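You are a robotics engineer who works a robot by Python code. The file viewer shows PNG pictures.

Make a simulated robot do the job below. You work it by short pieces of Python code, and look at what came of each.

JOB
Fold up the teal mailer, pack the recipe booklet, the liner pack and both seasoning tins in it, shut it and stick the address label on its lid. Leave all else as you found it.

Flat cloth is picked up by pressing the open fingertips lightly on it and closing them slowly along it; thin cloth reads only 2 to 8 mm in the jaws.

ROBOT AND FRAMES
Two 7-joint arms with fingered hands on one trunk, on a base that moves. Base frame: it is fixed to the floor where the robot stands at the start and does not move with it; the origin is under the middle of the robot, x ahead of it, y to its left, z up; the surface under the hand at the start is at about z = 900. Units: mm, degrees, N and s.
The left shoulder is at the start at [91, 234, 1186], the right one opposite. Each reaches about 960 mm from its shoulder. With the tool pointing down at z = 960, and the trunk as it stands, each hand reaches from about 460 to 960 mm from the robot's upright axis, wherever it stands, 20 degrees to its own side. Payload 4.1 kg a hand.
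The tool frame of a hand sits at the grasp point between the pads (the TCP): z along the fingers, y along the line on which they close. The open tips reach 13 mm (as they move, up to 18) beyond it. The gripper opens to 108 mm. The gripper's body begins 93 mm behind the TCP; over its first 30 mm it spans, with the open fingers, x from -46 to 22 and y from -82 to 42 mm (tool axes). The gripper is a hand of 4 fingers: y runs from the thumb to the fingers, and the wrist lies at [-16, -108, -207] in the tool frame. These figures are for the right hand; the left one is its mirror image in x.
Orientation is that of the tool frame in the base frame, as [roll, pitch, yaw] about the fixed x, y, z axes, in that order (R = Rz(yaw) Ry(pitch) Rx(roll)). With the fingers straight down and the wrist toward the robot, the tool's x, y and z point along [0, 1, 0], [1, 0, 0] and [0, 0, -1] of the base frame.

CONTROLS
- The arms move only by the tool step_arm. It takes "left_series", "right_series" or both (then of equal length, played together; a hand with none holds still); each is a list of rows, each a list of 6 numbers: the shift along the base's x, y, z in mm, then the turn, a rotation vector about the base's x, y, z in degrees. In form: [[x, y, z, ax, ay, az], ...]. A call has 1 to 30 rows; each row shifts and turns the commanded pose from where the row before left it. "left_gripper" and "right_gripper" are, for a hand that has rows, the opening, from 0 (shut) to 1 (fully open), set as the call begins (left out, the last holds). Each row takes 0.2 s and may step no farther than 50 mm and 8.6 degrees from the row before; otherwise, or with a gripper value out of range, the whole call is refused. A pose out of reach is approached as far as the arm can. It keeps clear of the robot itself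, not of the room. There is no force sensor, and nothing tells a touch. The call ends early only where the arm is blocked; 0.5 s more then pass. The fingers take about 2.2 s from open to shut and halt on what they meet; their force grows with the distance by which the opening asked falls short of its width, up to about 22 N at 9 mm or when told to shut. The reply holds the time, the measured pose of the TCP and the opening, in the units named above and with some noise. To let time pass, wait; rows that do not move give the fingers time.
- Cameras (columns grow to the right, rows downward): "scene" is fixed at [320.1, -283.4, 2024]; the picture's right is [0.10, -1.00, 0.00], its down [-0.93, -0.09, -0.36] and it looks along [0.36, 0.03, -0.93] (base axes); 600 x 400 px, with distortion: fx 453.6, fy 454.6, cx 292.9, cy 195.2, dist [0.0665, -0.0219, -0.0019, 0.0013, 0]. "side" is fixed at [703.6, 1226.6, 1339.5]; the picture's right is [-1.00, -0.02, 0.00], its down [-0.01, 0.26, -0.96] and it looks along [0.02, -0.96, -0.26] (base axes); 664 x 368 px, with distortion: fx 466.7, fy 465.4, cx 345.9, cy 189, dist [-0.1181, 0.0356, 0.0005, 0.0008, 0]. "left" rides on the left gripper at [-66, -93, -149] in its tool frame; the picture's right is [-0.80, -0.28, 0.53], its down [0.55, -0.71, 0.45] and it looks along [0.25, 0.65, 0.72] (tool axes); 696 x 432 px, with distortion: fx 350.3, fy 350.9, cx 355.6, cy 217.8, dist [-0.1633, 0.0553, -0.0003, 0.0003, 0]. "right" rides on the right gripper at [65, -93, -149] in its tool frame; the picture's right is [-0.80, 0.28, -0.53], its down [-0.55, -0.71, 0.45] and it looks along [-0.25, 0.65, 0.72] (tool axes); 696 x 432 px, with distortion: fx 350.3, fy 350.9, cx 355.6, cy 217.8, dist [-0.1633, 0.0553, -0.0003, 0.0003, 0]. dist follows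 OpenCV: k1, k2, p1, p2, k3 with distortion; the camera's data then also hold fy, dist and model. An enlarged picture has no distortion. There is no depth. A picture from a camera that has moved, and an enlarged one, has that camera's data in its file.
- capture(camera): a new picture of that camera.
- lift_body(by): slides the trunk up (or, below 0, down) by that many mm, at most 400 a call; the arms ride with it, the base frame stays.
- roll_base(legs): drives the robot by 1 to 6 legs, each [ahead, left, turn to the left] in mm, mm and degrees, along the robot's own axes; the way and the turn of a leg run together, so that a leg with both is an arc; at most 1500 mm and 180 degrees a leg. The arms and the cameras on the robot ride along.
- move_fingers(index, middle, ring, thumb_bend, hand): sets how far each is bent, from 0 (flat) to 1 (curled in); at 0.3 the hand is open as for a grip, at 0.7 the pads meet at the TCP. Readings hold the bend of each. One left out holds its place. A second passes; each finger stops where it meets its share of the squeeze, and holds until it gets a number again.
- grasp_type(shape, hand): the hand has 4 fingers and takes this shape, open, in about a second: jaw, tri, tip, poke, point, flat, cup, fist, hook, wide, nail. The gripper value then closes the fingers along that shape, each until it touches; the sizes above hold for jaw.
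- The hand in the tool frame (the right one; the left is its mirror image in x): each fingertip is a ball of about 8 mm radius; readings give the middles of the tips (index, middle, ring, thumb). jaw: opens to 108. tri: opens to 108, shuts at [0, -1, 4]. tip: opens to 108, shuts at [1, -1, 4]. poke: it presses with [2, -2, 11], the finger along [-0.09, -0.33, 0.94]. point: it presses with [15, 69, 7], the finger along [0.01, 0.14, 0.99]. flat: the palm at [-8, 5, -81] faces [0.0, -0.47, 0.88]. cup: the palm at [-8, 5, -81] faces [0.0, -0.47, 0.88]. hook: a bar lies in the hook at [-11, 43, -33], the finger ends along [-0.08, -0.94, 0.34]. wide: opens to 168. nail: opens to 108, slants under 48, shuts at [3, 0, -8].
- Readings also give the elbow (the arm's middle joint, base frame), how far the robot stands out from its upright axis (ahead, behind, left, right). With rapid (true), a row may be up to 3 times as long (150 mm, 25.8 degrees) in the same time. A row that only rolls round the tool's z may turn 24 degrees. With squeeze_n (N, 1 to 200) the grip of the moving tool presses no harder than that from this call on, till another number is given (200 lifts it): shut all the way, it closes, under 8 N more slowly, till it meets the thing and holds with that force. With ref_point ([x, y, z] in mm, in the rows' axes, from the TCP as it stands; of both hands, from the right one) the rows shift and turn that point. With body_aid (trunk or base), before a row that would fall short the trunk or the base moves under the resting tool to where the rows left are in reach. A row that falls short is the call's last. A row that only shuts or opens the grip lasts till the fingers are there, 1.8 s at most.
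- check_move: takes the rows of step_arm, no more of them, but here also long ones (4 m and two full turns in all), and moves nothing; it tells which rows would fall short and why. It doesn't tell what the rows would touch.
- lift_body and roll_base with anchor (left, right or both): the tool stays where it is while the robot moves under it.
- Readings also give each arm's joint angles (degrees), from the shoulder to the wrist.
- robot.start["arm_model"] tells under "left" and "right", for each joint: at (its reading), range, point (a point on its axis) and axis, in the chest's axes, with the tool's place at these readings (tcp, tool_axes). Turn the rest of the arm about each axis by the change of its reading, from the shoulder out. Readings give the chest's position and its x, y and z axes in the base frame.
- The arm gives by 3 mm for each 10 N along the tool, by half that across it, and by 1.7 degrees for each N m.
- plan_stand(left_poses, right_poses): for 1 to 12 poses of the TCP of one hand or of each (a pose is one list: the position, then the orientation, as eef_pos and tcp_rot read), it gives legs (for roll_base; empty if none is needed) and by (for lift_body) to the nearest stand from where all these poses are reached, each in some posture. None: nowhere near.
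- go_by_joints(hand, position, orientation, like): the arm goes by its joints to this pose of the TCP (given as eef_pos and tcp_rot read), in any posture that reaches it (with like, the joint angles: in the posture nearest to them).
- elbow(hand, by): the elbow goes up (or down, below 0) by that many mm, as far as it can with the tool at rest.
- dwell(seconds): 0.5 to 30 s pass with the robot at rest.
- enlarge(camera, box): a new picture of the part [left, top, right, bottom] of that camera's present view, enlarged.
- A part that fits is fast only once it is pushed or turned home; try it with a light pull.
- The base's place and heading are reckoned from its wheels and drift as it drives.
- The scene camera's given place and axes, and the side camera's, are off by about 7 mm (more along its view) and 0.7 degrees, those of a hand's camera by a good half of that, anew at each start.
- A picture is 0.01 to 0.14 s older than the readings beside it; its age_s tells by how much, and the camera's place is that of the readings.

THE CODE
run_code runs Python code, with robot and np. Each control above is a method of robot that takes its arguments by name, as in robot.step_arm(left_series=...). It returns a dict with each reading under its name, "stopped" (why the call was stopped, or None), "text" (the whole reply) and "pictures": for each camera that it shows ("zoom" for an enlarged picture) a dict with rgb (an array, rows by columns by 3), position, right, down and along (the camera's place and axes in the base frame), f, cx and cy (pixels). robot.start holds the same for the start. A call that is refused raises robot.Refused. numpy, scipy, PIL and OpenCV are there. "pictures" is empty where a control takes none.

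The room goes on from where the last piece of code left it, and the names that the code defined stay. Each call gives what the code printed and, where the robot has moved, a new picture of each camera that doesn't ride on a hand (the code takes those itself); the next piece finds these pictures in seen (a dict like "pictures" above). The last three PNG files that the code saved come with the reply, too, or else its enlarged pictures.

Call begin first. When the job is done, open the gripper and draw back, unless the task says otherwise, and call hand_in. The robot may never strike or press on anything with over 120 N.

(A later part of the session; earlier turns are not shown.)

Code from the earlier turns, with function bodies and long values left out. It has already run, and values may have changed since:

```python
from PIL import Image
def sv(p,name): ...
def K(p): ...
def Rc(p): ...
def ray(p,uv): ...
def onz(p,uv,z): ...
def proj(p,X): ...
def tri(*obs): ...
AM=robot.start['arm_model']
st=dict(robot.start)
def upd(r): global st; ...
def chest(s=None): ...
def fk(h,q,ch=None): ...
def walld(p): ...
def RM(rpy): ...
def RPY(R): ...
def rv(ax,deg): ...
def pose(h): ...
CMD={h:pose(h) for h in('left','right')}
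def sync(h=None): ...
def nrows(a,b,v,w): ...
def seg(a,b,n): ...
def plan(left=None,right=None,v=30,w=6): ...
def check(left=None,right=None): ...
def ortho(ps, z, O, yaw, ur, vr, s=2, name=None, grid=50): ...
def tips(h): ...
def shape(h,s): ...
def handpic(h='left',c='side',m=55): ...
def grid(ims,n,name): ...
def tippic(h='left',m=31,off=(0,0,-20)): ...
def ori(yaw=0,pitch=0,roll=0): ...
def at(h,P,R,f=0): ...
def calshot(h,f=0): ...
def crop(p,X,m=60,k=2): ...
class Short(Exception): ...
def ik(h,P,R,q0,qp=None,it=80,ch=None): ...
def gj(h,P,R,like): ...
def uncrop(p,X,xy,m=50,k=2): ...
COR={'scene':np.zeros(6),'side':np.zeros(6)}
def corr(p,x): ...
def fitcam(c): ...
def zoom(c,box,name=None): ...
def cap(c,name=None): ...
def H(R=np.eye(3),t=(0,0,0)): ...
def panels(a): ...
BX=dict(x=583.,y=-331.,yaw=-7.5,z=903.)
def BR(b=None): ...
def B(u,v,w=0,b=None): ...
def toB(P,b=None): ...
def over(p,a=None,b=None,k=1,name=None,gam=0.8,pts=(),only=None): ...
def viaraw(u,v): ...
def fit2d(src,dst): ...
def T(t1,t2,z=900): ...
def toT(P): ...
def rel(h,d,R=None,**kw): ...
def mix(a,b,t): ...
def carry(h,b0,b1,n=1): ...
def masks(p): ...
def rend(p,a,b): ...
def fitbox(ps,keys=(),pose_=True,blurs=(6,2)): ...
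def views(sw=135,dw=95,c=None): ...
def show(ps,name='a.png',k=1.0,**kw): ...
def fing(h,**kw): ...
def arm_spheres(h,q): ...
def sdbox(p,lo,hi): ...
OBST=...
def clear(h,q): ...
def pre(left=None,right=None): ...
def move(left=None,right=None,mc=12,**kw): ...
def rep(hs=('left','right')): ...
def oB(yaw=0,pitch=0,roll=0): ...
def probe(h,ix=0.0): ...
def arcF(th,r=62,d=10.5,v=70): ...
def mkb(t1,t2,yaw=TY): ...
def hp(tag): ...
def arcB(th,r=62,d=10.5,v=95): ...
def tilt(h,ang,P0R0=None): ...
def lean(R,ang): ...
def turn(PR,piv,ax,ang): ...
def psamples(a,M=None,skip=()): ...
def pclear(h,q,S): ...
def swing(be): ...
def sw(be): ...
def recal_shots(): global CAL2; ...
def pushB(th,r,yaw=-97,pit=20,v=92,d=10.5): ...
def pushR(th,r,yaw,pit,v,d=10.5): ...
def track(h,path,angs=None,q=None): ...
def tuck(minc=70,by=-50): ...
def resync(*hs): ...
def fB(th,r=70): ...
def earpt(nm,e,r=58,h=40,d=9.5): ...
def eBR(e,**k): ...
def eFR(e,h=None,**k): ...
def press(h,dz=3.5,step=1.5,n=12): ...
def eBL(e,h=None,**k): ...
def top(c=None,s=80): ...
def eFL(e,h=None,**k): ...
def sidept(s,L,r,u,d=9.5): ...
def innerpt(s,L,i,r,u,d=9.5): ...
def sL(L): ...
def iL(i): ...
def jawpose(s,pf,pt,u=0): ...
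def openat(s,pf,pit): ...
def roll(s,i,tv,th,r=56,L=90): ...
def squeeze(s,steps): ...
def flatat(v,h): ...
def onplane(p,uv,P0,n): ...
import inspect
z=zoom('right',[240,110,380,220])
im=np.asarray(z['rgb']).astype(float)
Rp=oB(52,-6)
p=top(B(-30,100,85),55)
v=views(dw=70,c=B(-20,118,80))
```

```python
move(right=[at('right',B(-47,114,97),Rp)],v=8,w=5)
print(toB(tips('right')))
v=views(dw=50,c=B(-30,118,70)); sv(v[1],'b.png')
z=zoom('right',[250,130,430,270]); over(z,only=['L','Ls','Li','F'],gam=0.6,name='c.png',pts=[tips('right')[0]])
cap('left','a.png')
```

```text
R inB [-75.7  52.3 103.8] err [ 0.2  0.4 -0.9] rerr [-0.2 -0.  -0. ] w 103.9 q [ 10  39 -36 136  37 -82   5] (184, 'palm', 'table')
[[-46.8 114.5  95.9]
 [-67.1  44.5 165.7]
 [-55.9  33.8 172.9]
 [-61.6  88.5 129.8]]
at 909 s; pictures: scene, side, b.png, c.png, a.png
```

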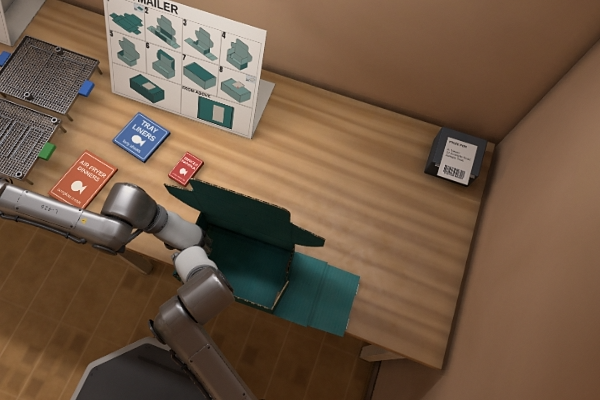

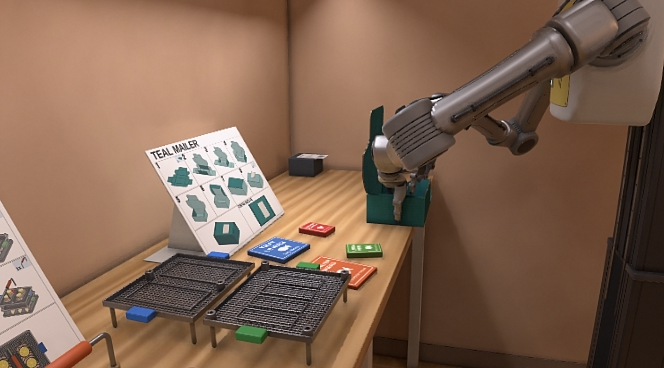

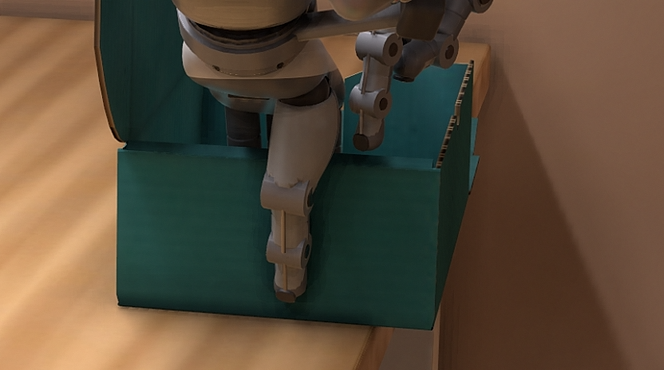

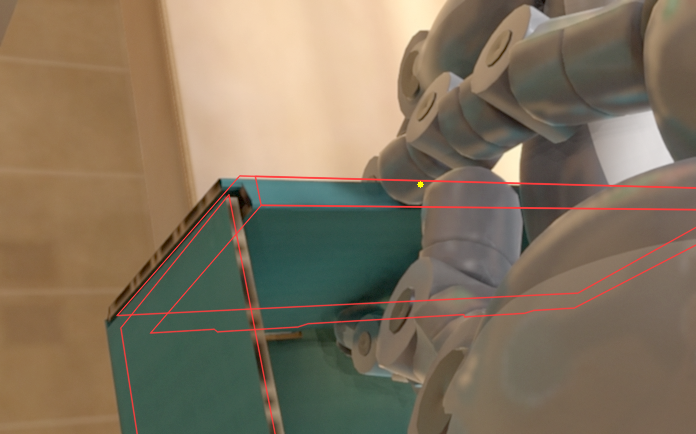

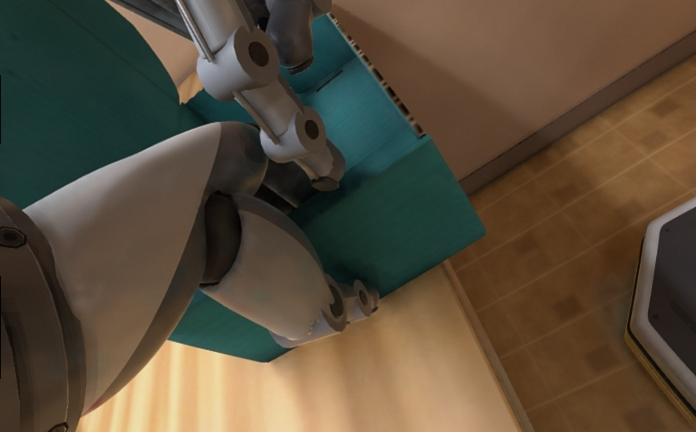

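```python
move(right=[at('right',B(-47,116,96),Rp)],v=4,w=5,quiet=True)
for i in range(8):
    rel('right',[0,0,-1.5],quiet=True,tol=16)
    print(i,'cmd',toB(CMD['right'][0])[2].round(1),'err',(pose('right')[0]-CMD['right'][0]).round(1),'tip',toB(tips('right'))[0],'tool',np.round(st['right_fingertips'][0],1),'L',st['left_grip_width'])
z=zoom('right',[250,130,430,270]); over(z,only=[],gam=0.6,name='c.png')
v=views(dw=50,c=B(-30,118,70)); sv(v[1],'b.png')
```

```text
0 cmd 102.2 err [ 0.9  1.7 -0.9] tip [-46.5 117.8  93.4] tool [15.5 67.2  0.7] L 9.1
1 cmd 100.7 err [-0.7  2.6 -0.9] tip [-48.2 118.3  91.9] tool [15.5 67.2  0.7] L 9.1
2 cmd 99.2 err [ 0.6  1.5 -0.4] tip [-46.7 117.6  90.9] tool [15.5 67.2  0.7] L 9.1
3 cmd 97.7 err [1.1 0.9 1. ] tip [-45.7 117.6  91.8] tool [15.5 67.8 -0.2] L 9.1
4 cmd 96.2 err [-0.3  1.3  0.5] tip [-46.1 118.2  90.2] tool [15.  68.7 -0.4] L 9.1
5 cmd 94.7 err [ 0.5  1.4 -1. ] tip [-44.4 119.4  87.2] tool [14.6 70.1 -0.5] L 8.8
6 cmd 93.2 err [0.4 1.5 1.4] tip [-45.6 118.8  88.5] tool [15.  68.9 -0.8] L 8.8
7 cmd 91.7 err [0.6 1.9 2.9] tip [-45.7 119.4  88.7] tool [15.3 68.9 -0.5] L 8.8
at 916 s; pictures: scene, side, c.png, b.png
```

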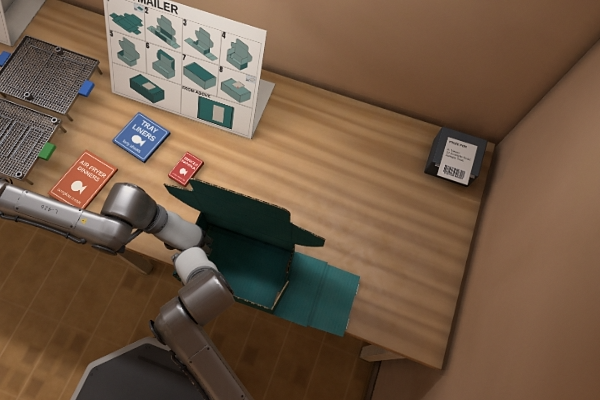

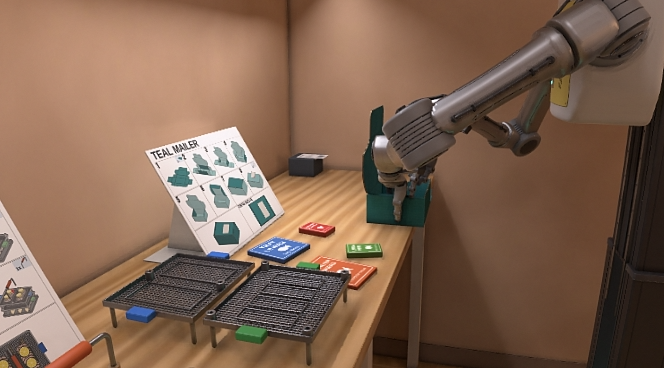

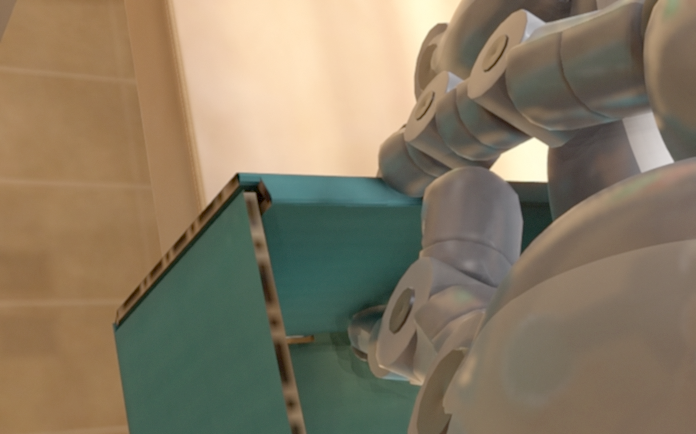

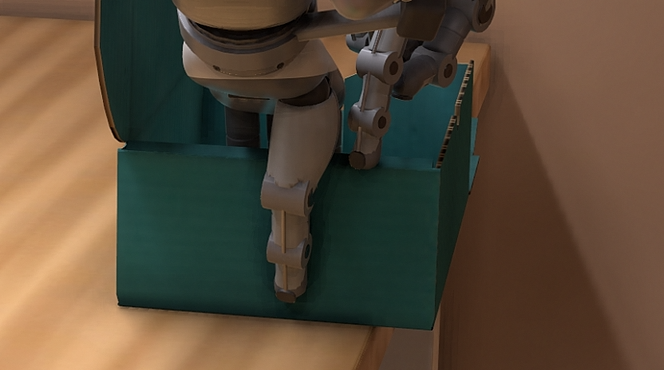

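```python
rel('right',[0,0,9],quiet=True,tol=16)
move(right=[at('right',B(-46,112,96),Rp,(15.5,67.2,0.7))],v=4,w=5,quiet=True)
for i in range(9):
    rel('right',[0,0,-1.5],quiet=True,tol=16)
    print(i,'cmd',toB(CMD['right'][0])[2].round(1),'err',(pose('right')[0]-CMD['right'][0]).round(1),'tip',toB(tips('right'))[0],'tool',np.round(st['right_fingertips'][0],1),'L',st['left_grip_width'])
z=zoom('right',[250,130,430,270]); over(z,only=[],gam=0.6,name='c.png')
v=views(dw=50,c=B(-30,118,70)); sv(v[1],'b.png')
```

```text
0 cmd 102.2 err [-0.2  0.9 -0.2] tip [-45.9 113.1  95. ] tool [15.3 67.6 -0.2] L 8.8
1 cmd 100.7 err [ 2.  0. -0.] tip [-42.6 113.1  93. ] tool [14.8 68.6  0.4] L 8.8
2 cmd 99.2 err [ 0.8  0.  -0.2] tip [-43.8 112.9  91.4] tool [14.8 68.6  0.4] L 8.8
3 cmd 97.7 err [1.4 1.  0.3] tip [-43.4 114.   90.7] tool [14.8 68.6  0.4] L 8.8
4 cmd 96.2 err [-0.7  0.3  0.6] tip [-45.2 112.9  89.8] tool [14.8 68.6  0.4] L 8.8
5 cmd 94.7 err [0.6 0.8 3.3] tip [-45.4 113.5  92.6] tool [15.6 67.6 -1. ] L 8.8
6 cmd 93.2 err [1.3 1.3 2.9] tip [-44.1 113.8  89.6] tool [14.8 67.8  0.4] L 8.8
7 cmd 91.7 err [0.7 1.7 3.8] tip [-44.6 114.   89.5] tool [14.8 67.8  0.4] L 8.8
8 cmd 90.2 err [1.1 3.  3.8] tip [-43.3 116.3  89.2] tool [14.3 69.2 -0.8] L 8.8
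at 924 s; pictures: scene, side, c.png, b.png
```

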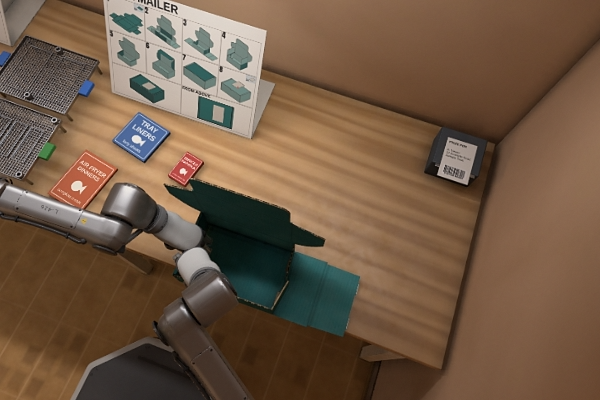

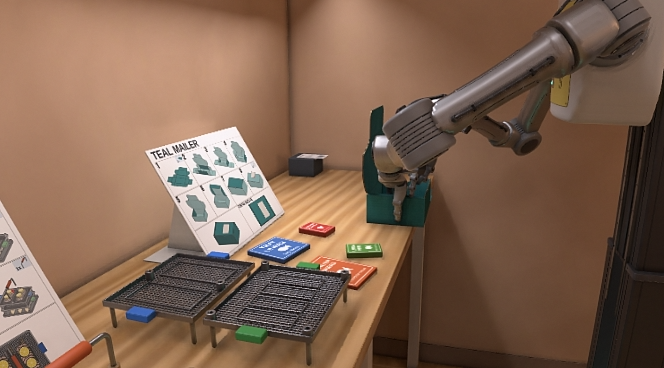

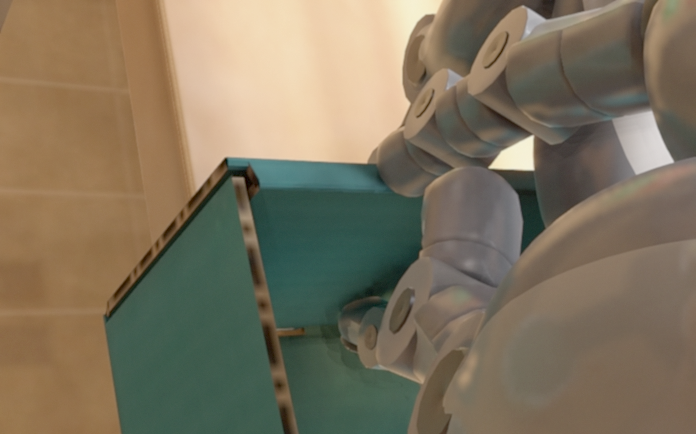

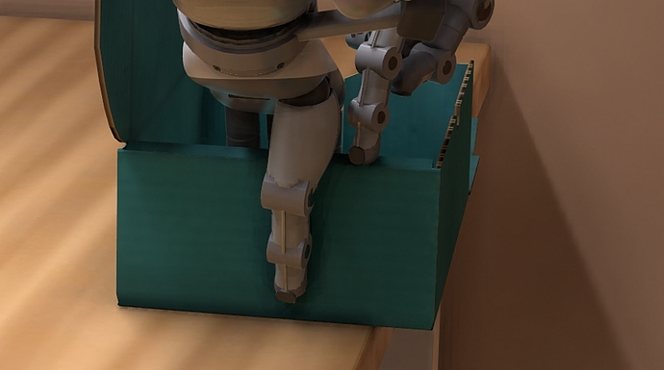

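```python
move(left=CMD['left'],lg=18/108,quiet=True,tol=14); upd(robot.dwell(seconds=1.0))
print(st['left_grip_width'],toB(tips('left')))
z=zoom('right',[250,130,430,270]); over(z,only=[],gam=0.6,name='a.png')
move(left=CMD['left'],lg=34/108,quiet=True,tol=14); upd(robot.dwell(seconds=1.0))
print(st['left_grip_width'],toB(tips('left')))
z=zoom('right',[250,130,430,270]); over(z,only=[],gam=0.6,name='b.png')
print(toB(tips('right'))[0])
```

```text
20.2 [[-17.7 101.5  17.8]
 [  1.  101.   17.6]
 [ 19.1 100.8  19.9]
 [ -8.4 131.1  18.8]]
33.2 [[-17.3  91.3  15.5]
 [  1.1  91.4  16.6]
 [ 18.8  91.8  20.2]
 [ -6.1 142.1  17.8]]
[-43.3 116.8  89. ]
at 928 s; pictures: scene, side, a.png, b.png
```

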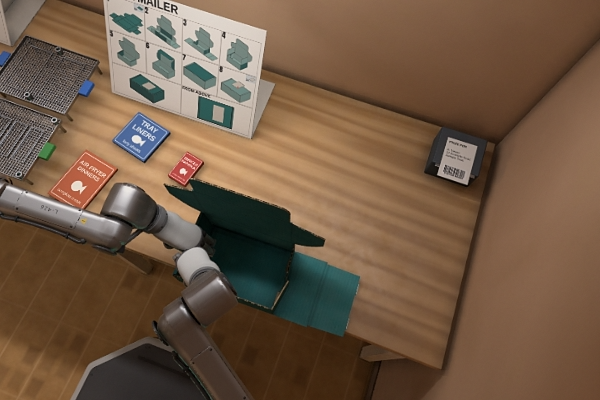

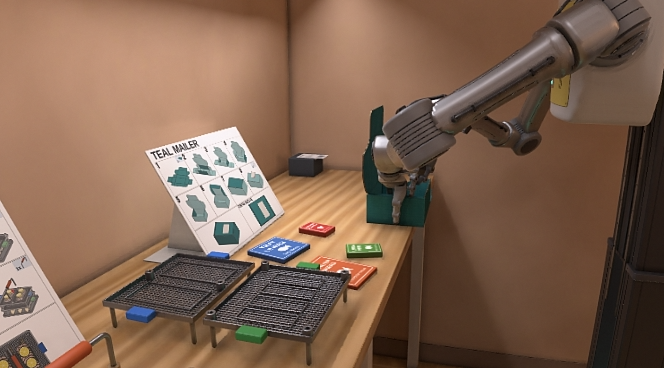

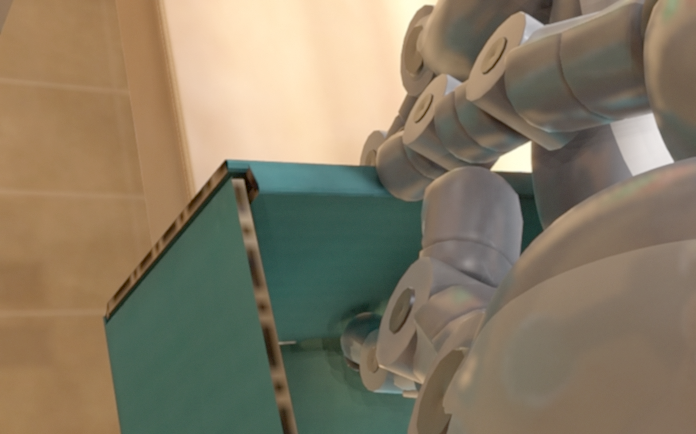

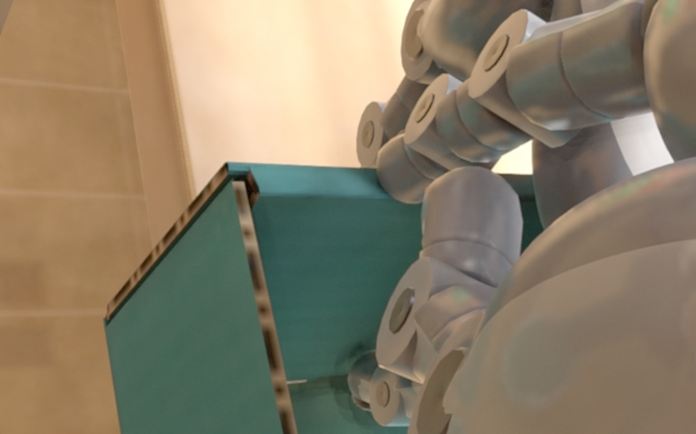

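```python
z0=zoom('right',[290,170,338,200]); over(z0,only=[],gam=0.6,name='a.png')
move(left=CMD['left'],lg=0,quiet=True,tol=14); upd(robot.dwell(seconds=1.0))
print(st['left_grip_width'],toB(tips('left')))
z1=zoom('right',[290,170,338,200]); over(z1,only=[],gam=0.6,name='b.png')
z2=zoom('right',[305,215,365,252]); over(z2,only=[],gam=0.6,name='c.png')
print(toB(tips('right'))[0], z1['rgb'].shape, z1['f'], toB(z1['position']))
```

```text
11.8 [[-16.7 101.6  17.1]
 [  1.5 100.7  17.4]
 [ 18.1 100.2  21.2]
 [-10.3 122.   18.4]]
[-44.9 113.8  89.9] (434, 696, 3) 4820.4 [-174.7   28.3  249.9]
at 931 s; pictures: scene, side, a.png, b.png, c.png
```

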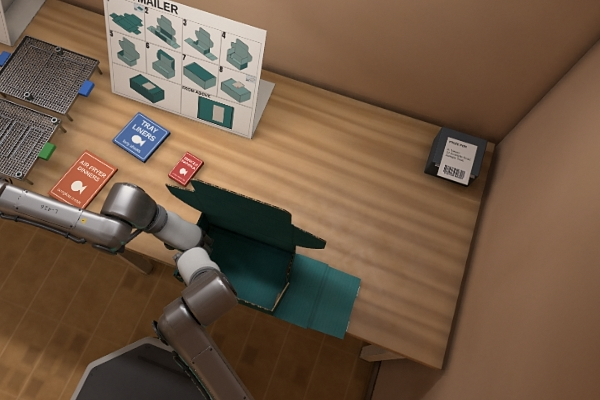

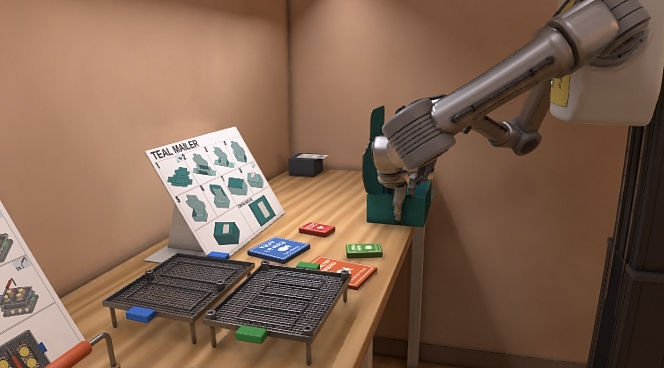

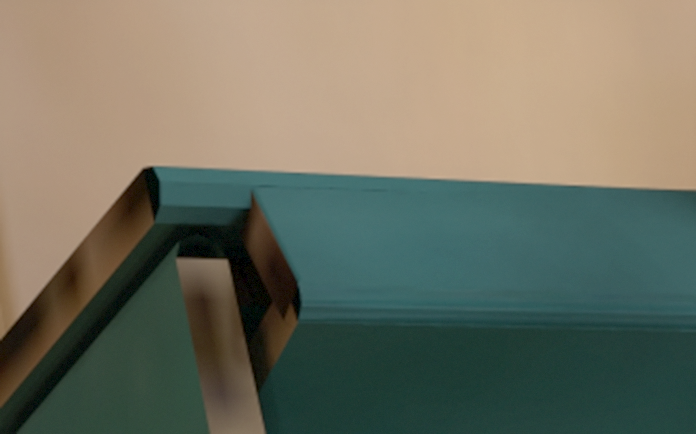

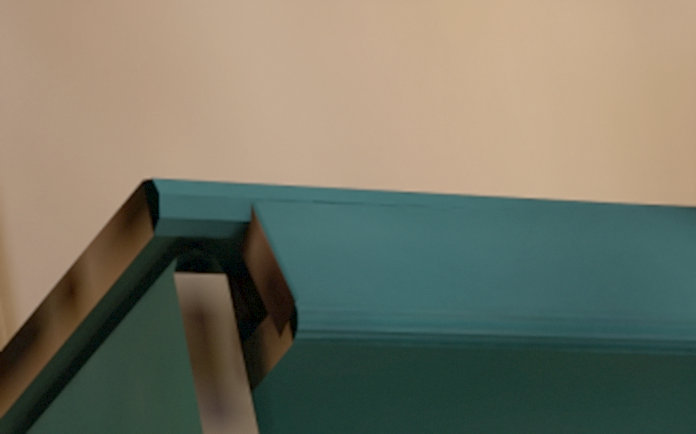

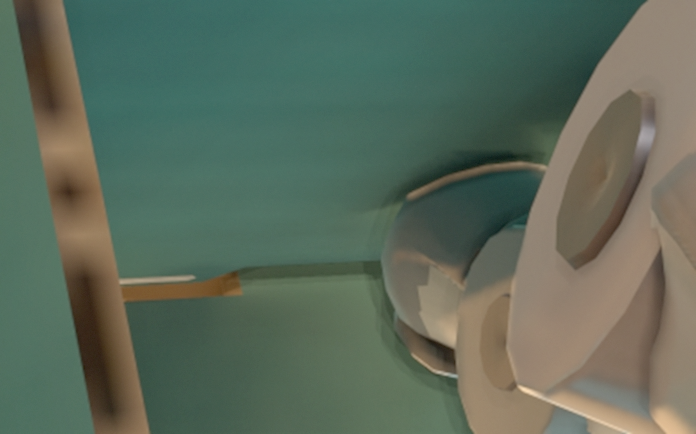

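```python
def onu(p,uv,u):
    o=toB(p['position']); d=toB(p['position']+ray(p,uv).ravel()*100)-o
    return o+d*(u-o[0])/d[0]
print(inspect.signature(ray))
for nm,uv in dict(to=(254,204),bo=(243,252),bi=(280,338),ti=(291,292)).items(): print(nm,onu(z1,uv,-78.5).round(1))
for nm,uv in dict(to=(253,190),bo=(243,240),bi=(284,320),ti=(295,275)).items(): print(nm,onu(z0,uv,-78.5).round(1))
upd(robot.dwell(seconds=1.0)); print(st['left_grip_width'],toB(tips('left'))); rep()
```

```text
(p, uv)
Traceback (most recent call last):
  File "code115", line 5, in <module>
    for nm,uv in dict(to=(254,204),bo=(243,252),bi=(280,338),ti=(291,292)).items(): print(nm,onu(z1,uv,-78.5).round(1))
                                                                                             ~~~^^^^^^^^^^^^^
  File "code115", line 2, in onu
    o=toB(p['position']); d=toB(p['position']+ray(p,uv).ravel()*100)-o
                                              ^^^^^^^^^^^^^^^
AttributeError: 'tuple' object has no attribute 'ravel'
at 931 s; pictures: none, as the robot has not moved
```

```python
def onu(p,uv,u,ax=0):
    o_,d_=ray(p,uv); o=toB(np.ravel(o_)); d=toB(np.ravel(o_)+np.ravel(d_)*100)-o
    return o+d*(u-o[ax])/d[ax]
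for nm,uv in dict(to=(254,204),bo=(243,252),bi=(280,338),ti=(291,292)).items(): print(nm,onu(z1,uv,-78.5).round(1))
for nm,uv in dict(to=(253,190),bo=(243,240),bi=(284,320),ti=(295,275)).items(): print(nm,onu(z0,uv,-78.5).round(1))
upd(robot.dwell(seconds=1.0)); print(st['left_grip_width'],toB(tips('left'))); rep()
```

```text
to [-78.5 121.6  76.4]
bo [-78.5 120.2  74.5]
bi [-78.5 115.1  76.2]
ti [-78.5 116.4  78.1]
to [-78.5 123.7  77.8]
bo [-78.5 122.2  75.9]
bi [-78.5 117.1  78.1]
ti [-78.5 118.4  79.9]
11.9 [[-16.7 101.5  17. ]
 [  1.7 101.1  17.6]
 [ 18.1 100.1  21.1]
 [-10.3 122.   18.3]]
L inB [ -8.6 115.9  20.6] err [-0.6  0.1 -1.4] rerr [ 0.2 -0.1  0.2] w 11.9 q [ 54  25 -84  98  58 -41  -3] (103, 'palm', 'table')
R inB [-74.2  52.   94.9] err [1.1 1.9 4.7] rerr [ 0.8 -0.9 -0.1] w 103.8 q [  8  39 -35 134  37 -79   4] (175, 'palm', 'table')
at 932 s; pictures: scene, side
```

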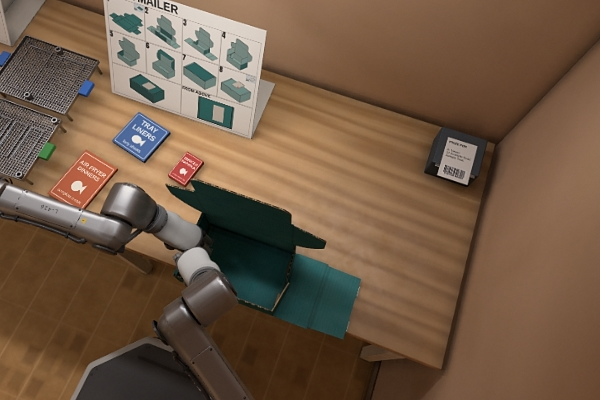

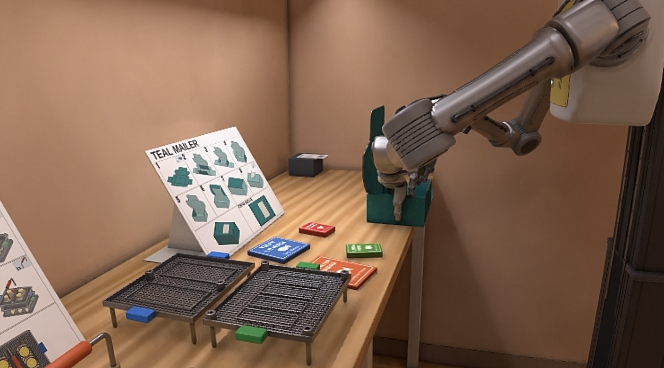

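```python
for i in range(4):
    rel('right',[0,-0.5,-1.5],quiet=True,tol=20)
    print(i,'cmd',toB(CMD['right'][0])[2].round(1),'err',(pose('right')[0]-CMD['right'][0]).round(1),'tip',toB(tips('right'))[0],'tool',np.round(st['right_fingertips'][0],1),'L',st['left_grip_width'])
z1=zoom('right',[286,165,340,200]); over(z1,only=[],gam=0.6,name='b.png')
z2=zoom('right',[305,215,365,252]); over(z2,only=[],gam=0.6,name='c.png')
z=zoom('right',[250,130,430,270]); over(z,only=[],gam=0.6,name='a.png')
```

```text
0 cmd 88.7 err [4.3 1.3 5.5] tip [-41.2 114.   88.7] tool [14.8 67.7  0.2] L 12.3
1 cmd 87.2 err [1.6 2.  5.7] tip [-43.8 116.7  88.4] tool [16.7 70.1 -0.9] L 11.9
2 cmd 85.7 err [2.1 2.5 7.1] tip [-43.3 114.9  88. ] tool [15.5 68.6 -0.1] L 10.9
3 cmd 84.2 err [1.2 2.4 8. ] tip [-43.9 114.7  88.6] tool [15.5 69.2 -1. ] L 10.0
at 935 s; pictures: scene, side, b.png, c.png, a.png
```

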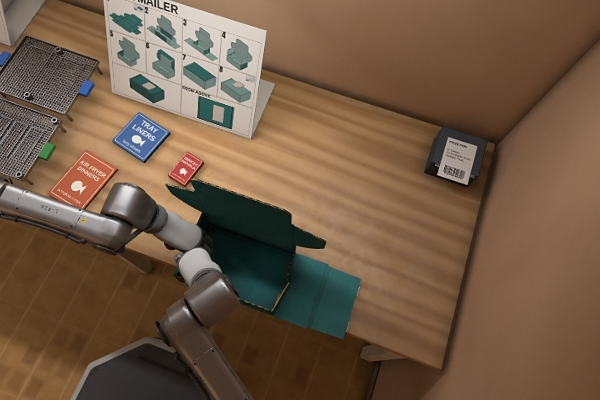

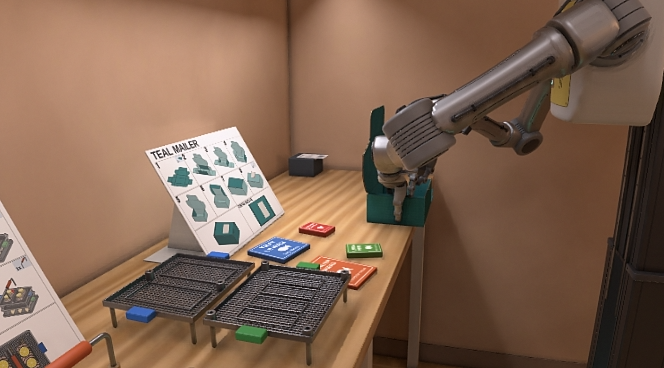

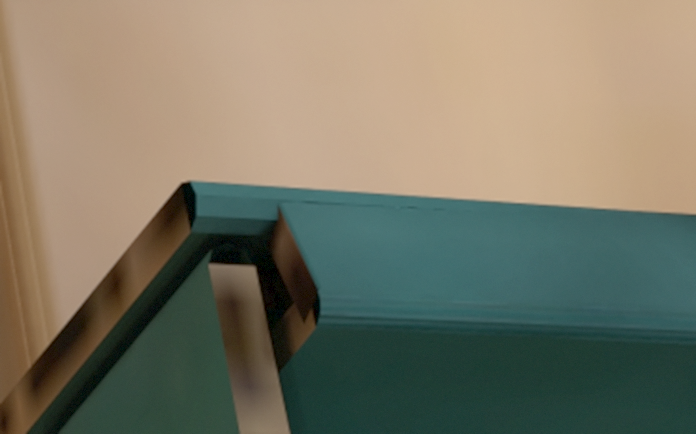

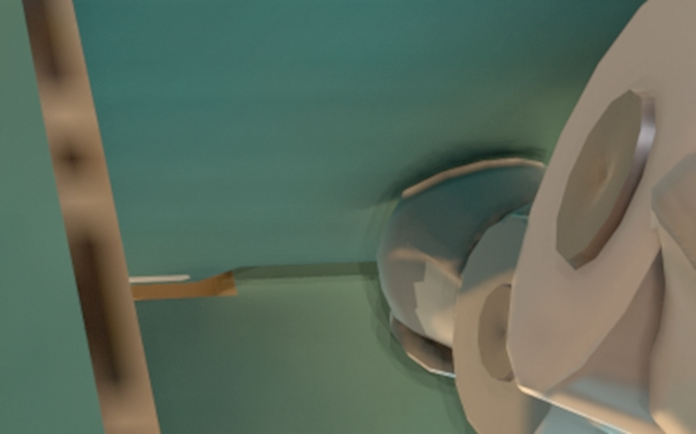

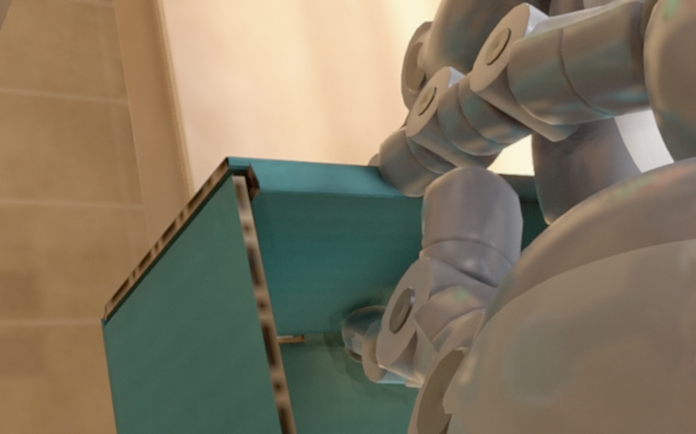

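```python
rel('right',[0,0,8],quiet=True,tol=20)
rel('right',[0,0,12],quiet=True,tol=20)
print(st['left_grip_width'])
# spine outer hinge as reference
pts=dict(to=(281,207),bo=(271,247),bi=(305,322),ti=(315,283),outer_top=(186,207),Fo=(210,265),Fi=(256,266))
for du in (-78.5,-81,-83):
    print(du,{k:onu(z1,v,du)[1:].round(1).tolist() for k,v in pts.items() if k in('to','bo','bi','ti')}, onu(z1,pts['outer_top'],du-3.5).round(1))
for vv in (118,116,114,112):
    print(vv,onu(z1,pts['Fo'],vv,1).round(1),onu(z1,pts['Fi'],vv,1).round(1))
p=top(B(-30,100,85),45); over(p,only=[],gam=0.6,name='a.png')
pl=cap('left','b.png')
```

```text
11.0
-78.5 {'to': [122.5, 77.2], 'bo': [121.2, 75.4], 'bi': [116.1, 77.1], 'ti': [117.3, 78.9]} [-82.  124.1  74. ]
-81 {'to': [120.0, 81.6], 'bo': [118.7, 79.8], 'bi': [113.7, 81.5], 'ti': [114.9, 83.3]} [-84.5 121.4  78.6]
-83 {'to': [118.0, 85.1], 'bo': [116.7, 83.4], 'bi': [111.8, 85.0], 'ti': [113.0, 86.7]} [-86.5 119.3  82.3]
118 [-84.1 118.   79. ] [-81.7 118.   79.1]
116 [-86.1 116.   82.7] [-83.7 116.   82.8]
114 [-88.  114.   86.3] [-85.7 114.   86.4]
112 [-90.  112.   89.9] [-87.7 112.   90. ]
at 937 s; pictures: scene, side, a.png, b.png
```

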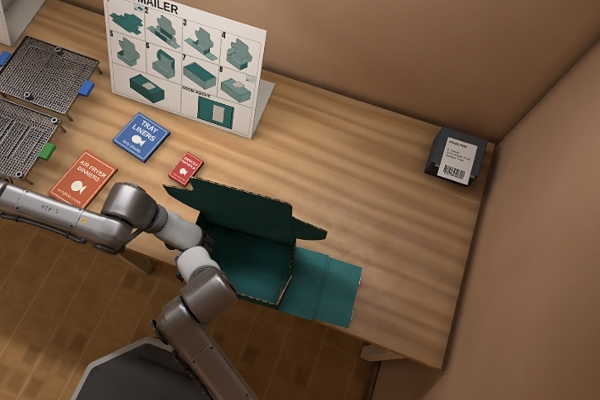

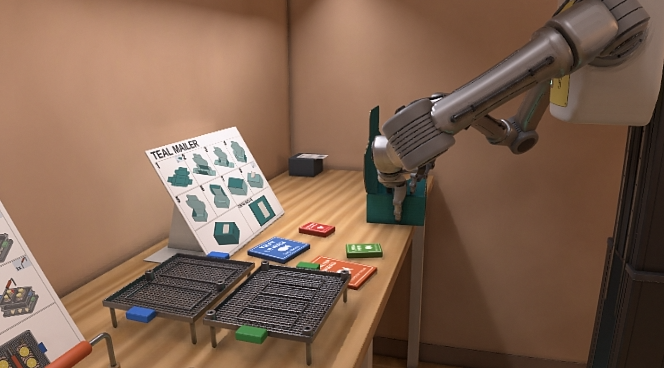

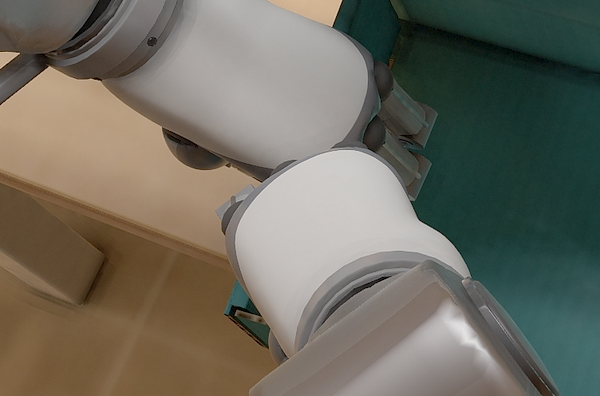

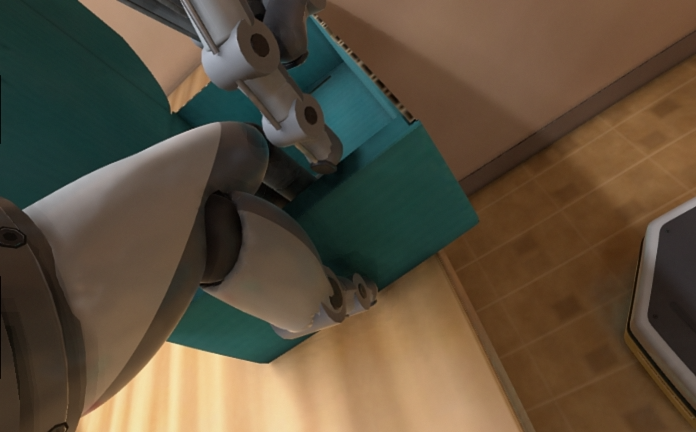

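```python
move(right=[at('right',B(-52,100,135),Rp),(B(-60,-90,150),oB(60,0))],v=15,w=5)
v=views(); over(v[0],name='a.png'); over(v[1],name='b.png')
```

```text
R inB [-60.3 -88.8 149.2] err [ 0.   1.2 -0.8] rerr [-0.1 -0.2 -0. ] w 103.6 q [  2  57 -12 132  70 -69 -20] (119, 'elbow', 'rwall')
at 940 s; pictures: scene, side, a.png, b.png
```

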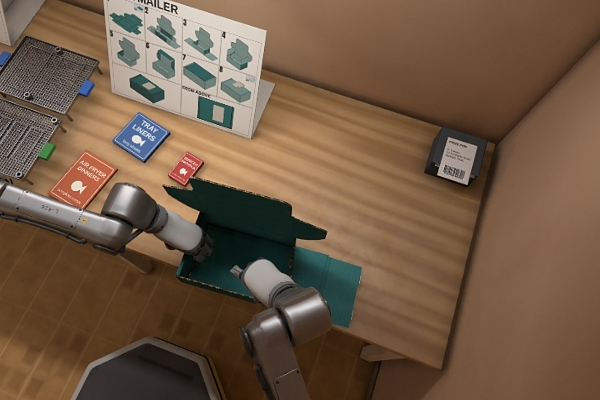

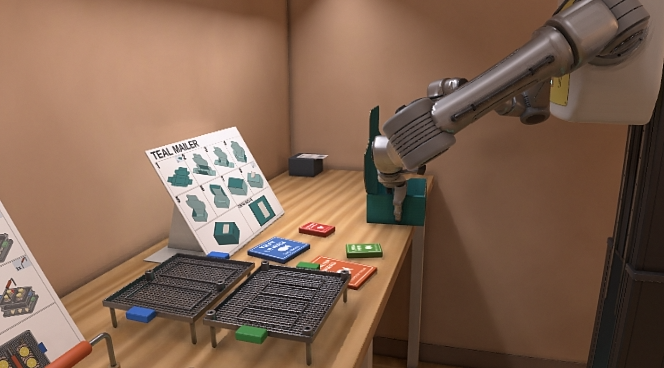

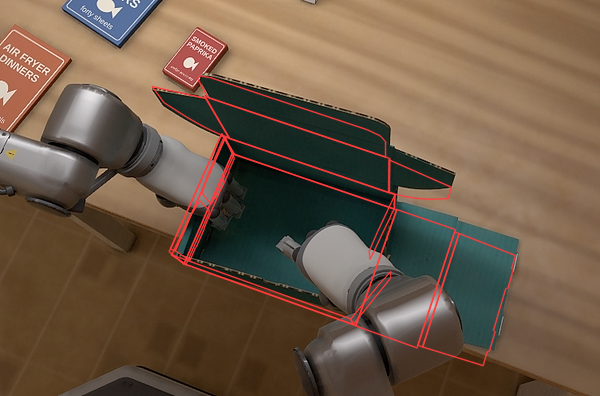

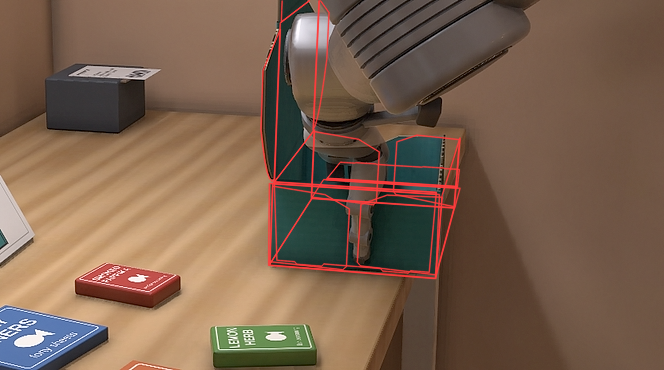

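```python
BX0=dict(BX)
fitbox(v,keys=(),pose_=True)
over(v[0],name='a.png')
pr=cap('right'); u=proj(pr,B(0,114,10))[0]; print(u,toB(pr['position']))
u=proj(pr,B(-43,114,0))[0]; z2=zoom('right',[u[0]-36,u[1]-22,u[0]+36,u[1]+22]); over(z2,only=[],gam=0.6,name='b.png')
over(pr,name='c.png',gam=0.6)
```

```text
box T [580.4   3.8] yaw -8.9 {'F': 88, 'B': 91, 'DL': 0, 'T': 0, 'BR': 96, 'FR': 70, 'BL': 89, 'FL': 91, 'L': 90, 'Li': 180}
[306.8 157.8] [-179.3 -121.2  297.9]
at 940 s; pictures: a.png, b.png, c.png
```

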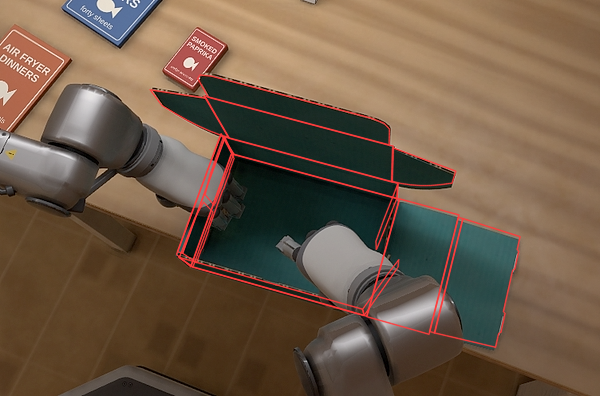

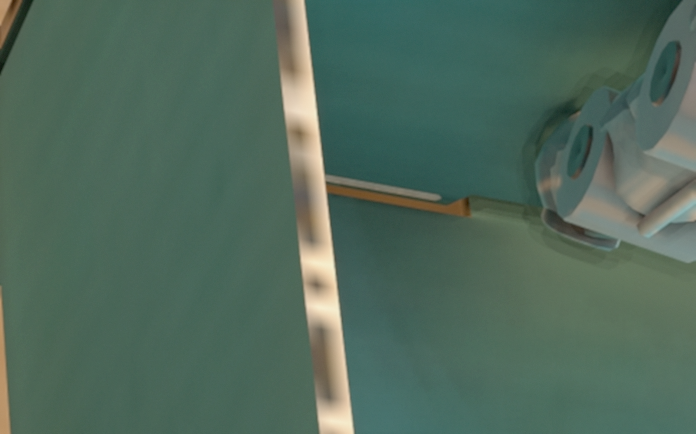

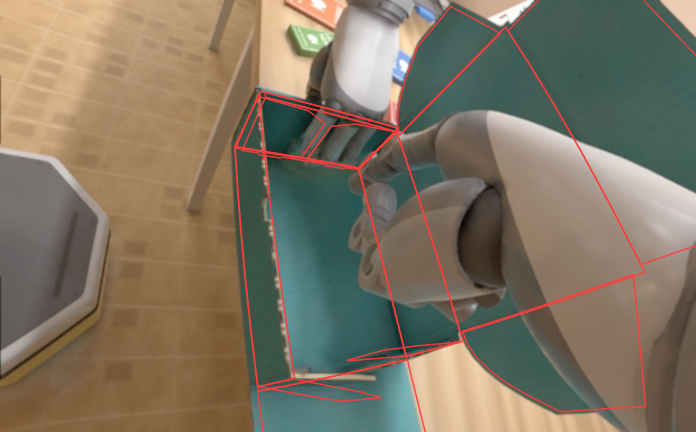

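```python
p=top(B(-20,-290,0),22); over(p,only=[],gam=0.7,name='a.png')
print(COR.keys(), AM['right']['range'])
CAMT={'right':(np.array([65,-93,-149.]),np.array([[-0.80,0.28,-0.53],[-0.55,-0.71,0.45],[-0.25,0.65,0.72]])),'left':(np.array([-66,-93,-149.]),np.array([[-0.80,-0.28,0.53],[0.55,-0.71,0.45],[0.25,0.65,0.72]]))}
print(OBST)
move(right=(B(-50,-250,110),oB(45,0)),v=20,w=6)
pr=cap('right','b.png')
```

```text
dict_keys(['scene', 'side']) [[-66.0, 170.0], [-23.0, 147.0], [-147.0, 147.0], [2.0, 144.0], [-164.0, 164.0], [-115.0, 115.0], [-172.0, 172.0]]
{'table': ((517, -515, 800), (1135, 1100, 900)), 'rwall': ((-1000, -900, 0), (2000, -525, 3000)), 'bwall': ((1145, -900, 0), (2000, 2000, 3000)), 'card1': ((908, 110, 900), (1105, 530, 1020)), 'card2': ((950, 110, 1000), (1060, 530, 1150)), 'disp': ((980, -475, 900), (1090, -360, 975)), 'racks': ((530, 560, 900), (950, 1000, 975))}
R inB [ -50.  -248.7  109.8] err [ 0.2  1.3 -0.2] rerr [-0.1 -0.1  0.1] w 103.6 q [ -2  61  -2 109  82 -65 -37] (102, 'elbow', 'rwall')
at 942 s; pictures: scene, side, a.png, b.png
```

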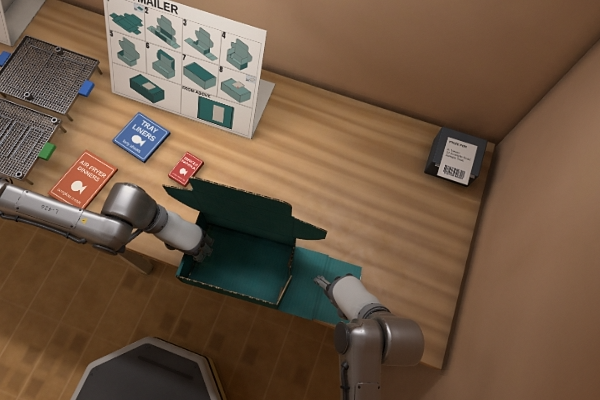

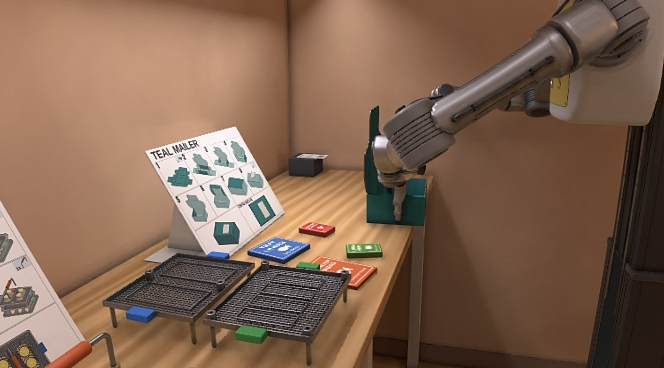

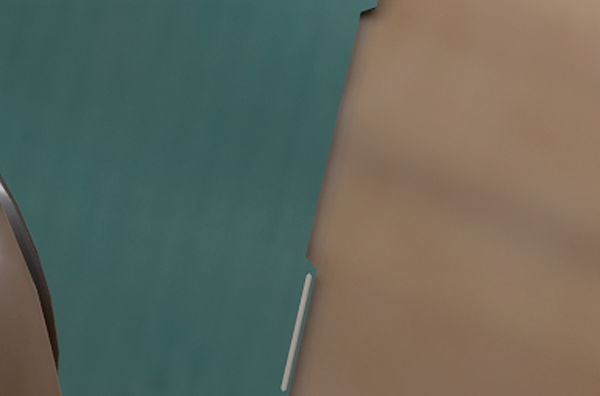

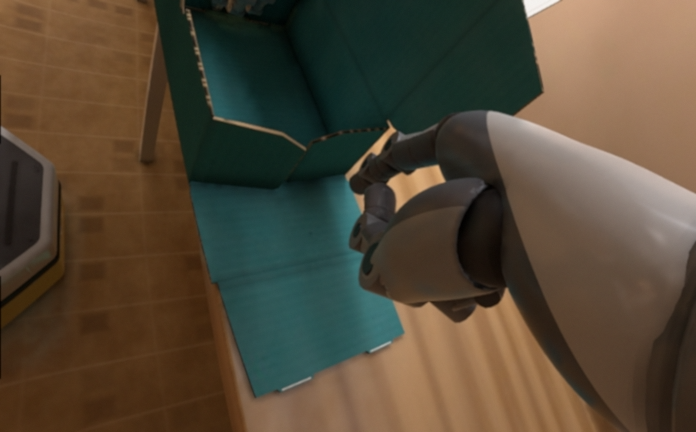

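```python
z=zoom('right',[245,355,335,411]); over(z,only=[],gam=0.7,name='a.png')
z3=zoom('right',[345,320,415,364]); over(z3,only=[],gam=0.7,name='b.png')
for uv in [(255,395),(281,389),(311,378)]: print(onu(pr,uv,0,2).round(1))
print(toB(pr['position']))
```

```text
[ -82.6 -287.2    0. ]
[ -63.1 -290.3    0. ]
[ -37.6 -291.6    0. ]
[-161.7 -269.2  259. ]
at 942 s; pictures: a.png, b.png
```

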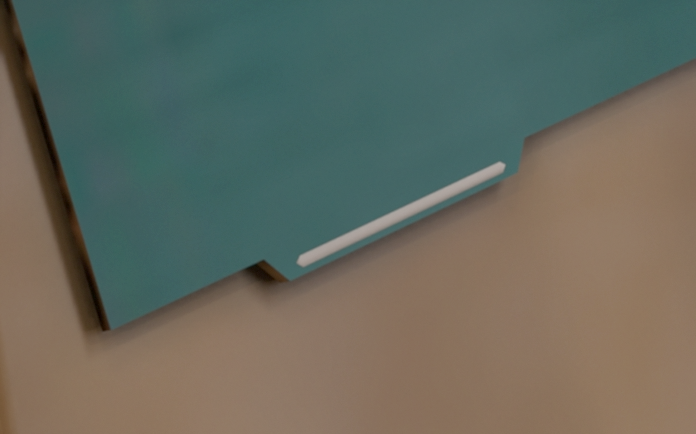

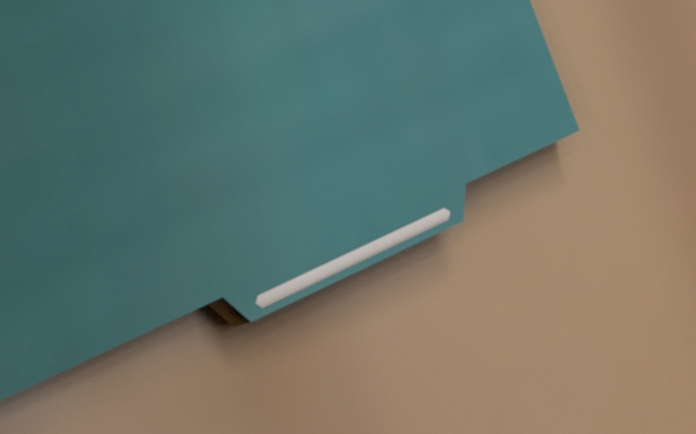

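```python
move(right=(B(-20,-60,135),oB(80,0)),v=20,w=6)
move(left=CMD['left'],lg=40/108,quiet=True,tol=14); upd(robot.dwell(seconds=1.0))
move(left=(B(-3,113,24),oB(-90,0)),v=4,w=2)
print(st['left_grip_width'],toB(tips('left')))
for F in (1,2,3,5):
    move(left=CMD['left'],lg=0,quiet=True,tol=14,squeeze_n=F); upd(robot.dwell(seconds=2.5))
    print(F,st['left_grip_width'],toB(tips('left'))[:,1])
pr=cap('right'); u=proj(pr,B(-20,114,30))[0]; z2=zoom('right',[u[0]-80,u[1]-50,u[0]+80,u[1]+50]); over(z2,only=[],gam=0.6,name='b.png')
```

```text
R inB [-19.8 -59.6 135.9] err [0.3 0.4 0.9] rerr [-0.3 -0.1  0. ] w 103.6 q [ 18  54 -21 118  85 -77 -44] (142, 'elbow', 'rwall')
L inB [ -4.  113.1  24. ] err [-1.   0.2  0. ] rerr [-0.1  0.   0.2] w 40.6 q [ 53  24 -82  98  53 -42   2] (107, 'palm', 'table')
40.6 [[-12.9  85.6  20.4]
 [  5.9  85.3  19.5]
 [ 22.1  85.1  24. ]
 [ -1.9 141.3  19.9]]
1 9.1 [107.4 106.1 108.8 135.8]
2 5.1 [109.5 108.6 108.6 132.4]
3 5.0 [109.5 109.2 108.6 132.4]
5 2.9 [109.6 110.  107.7 132.4]
at 962 s; pictures: scene, side, b.png
```

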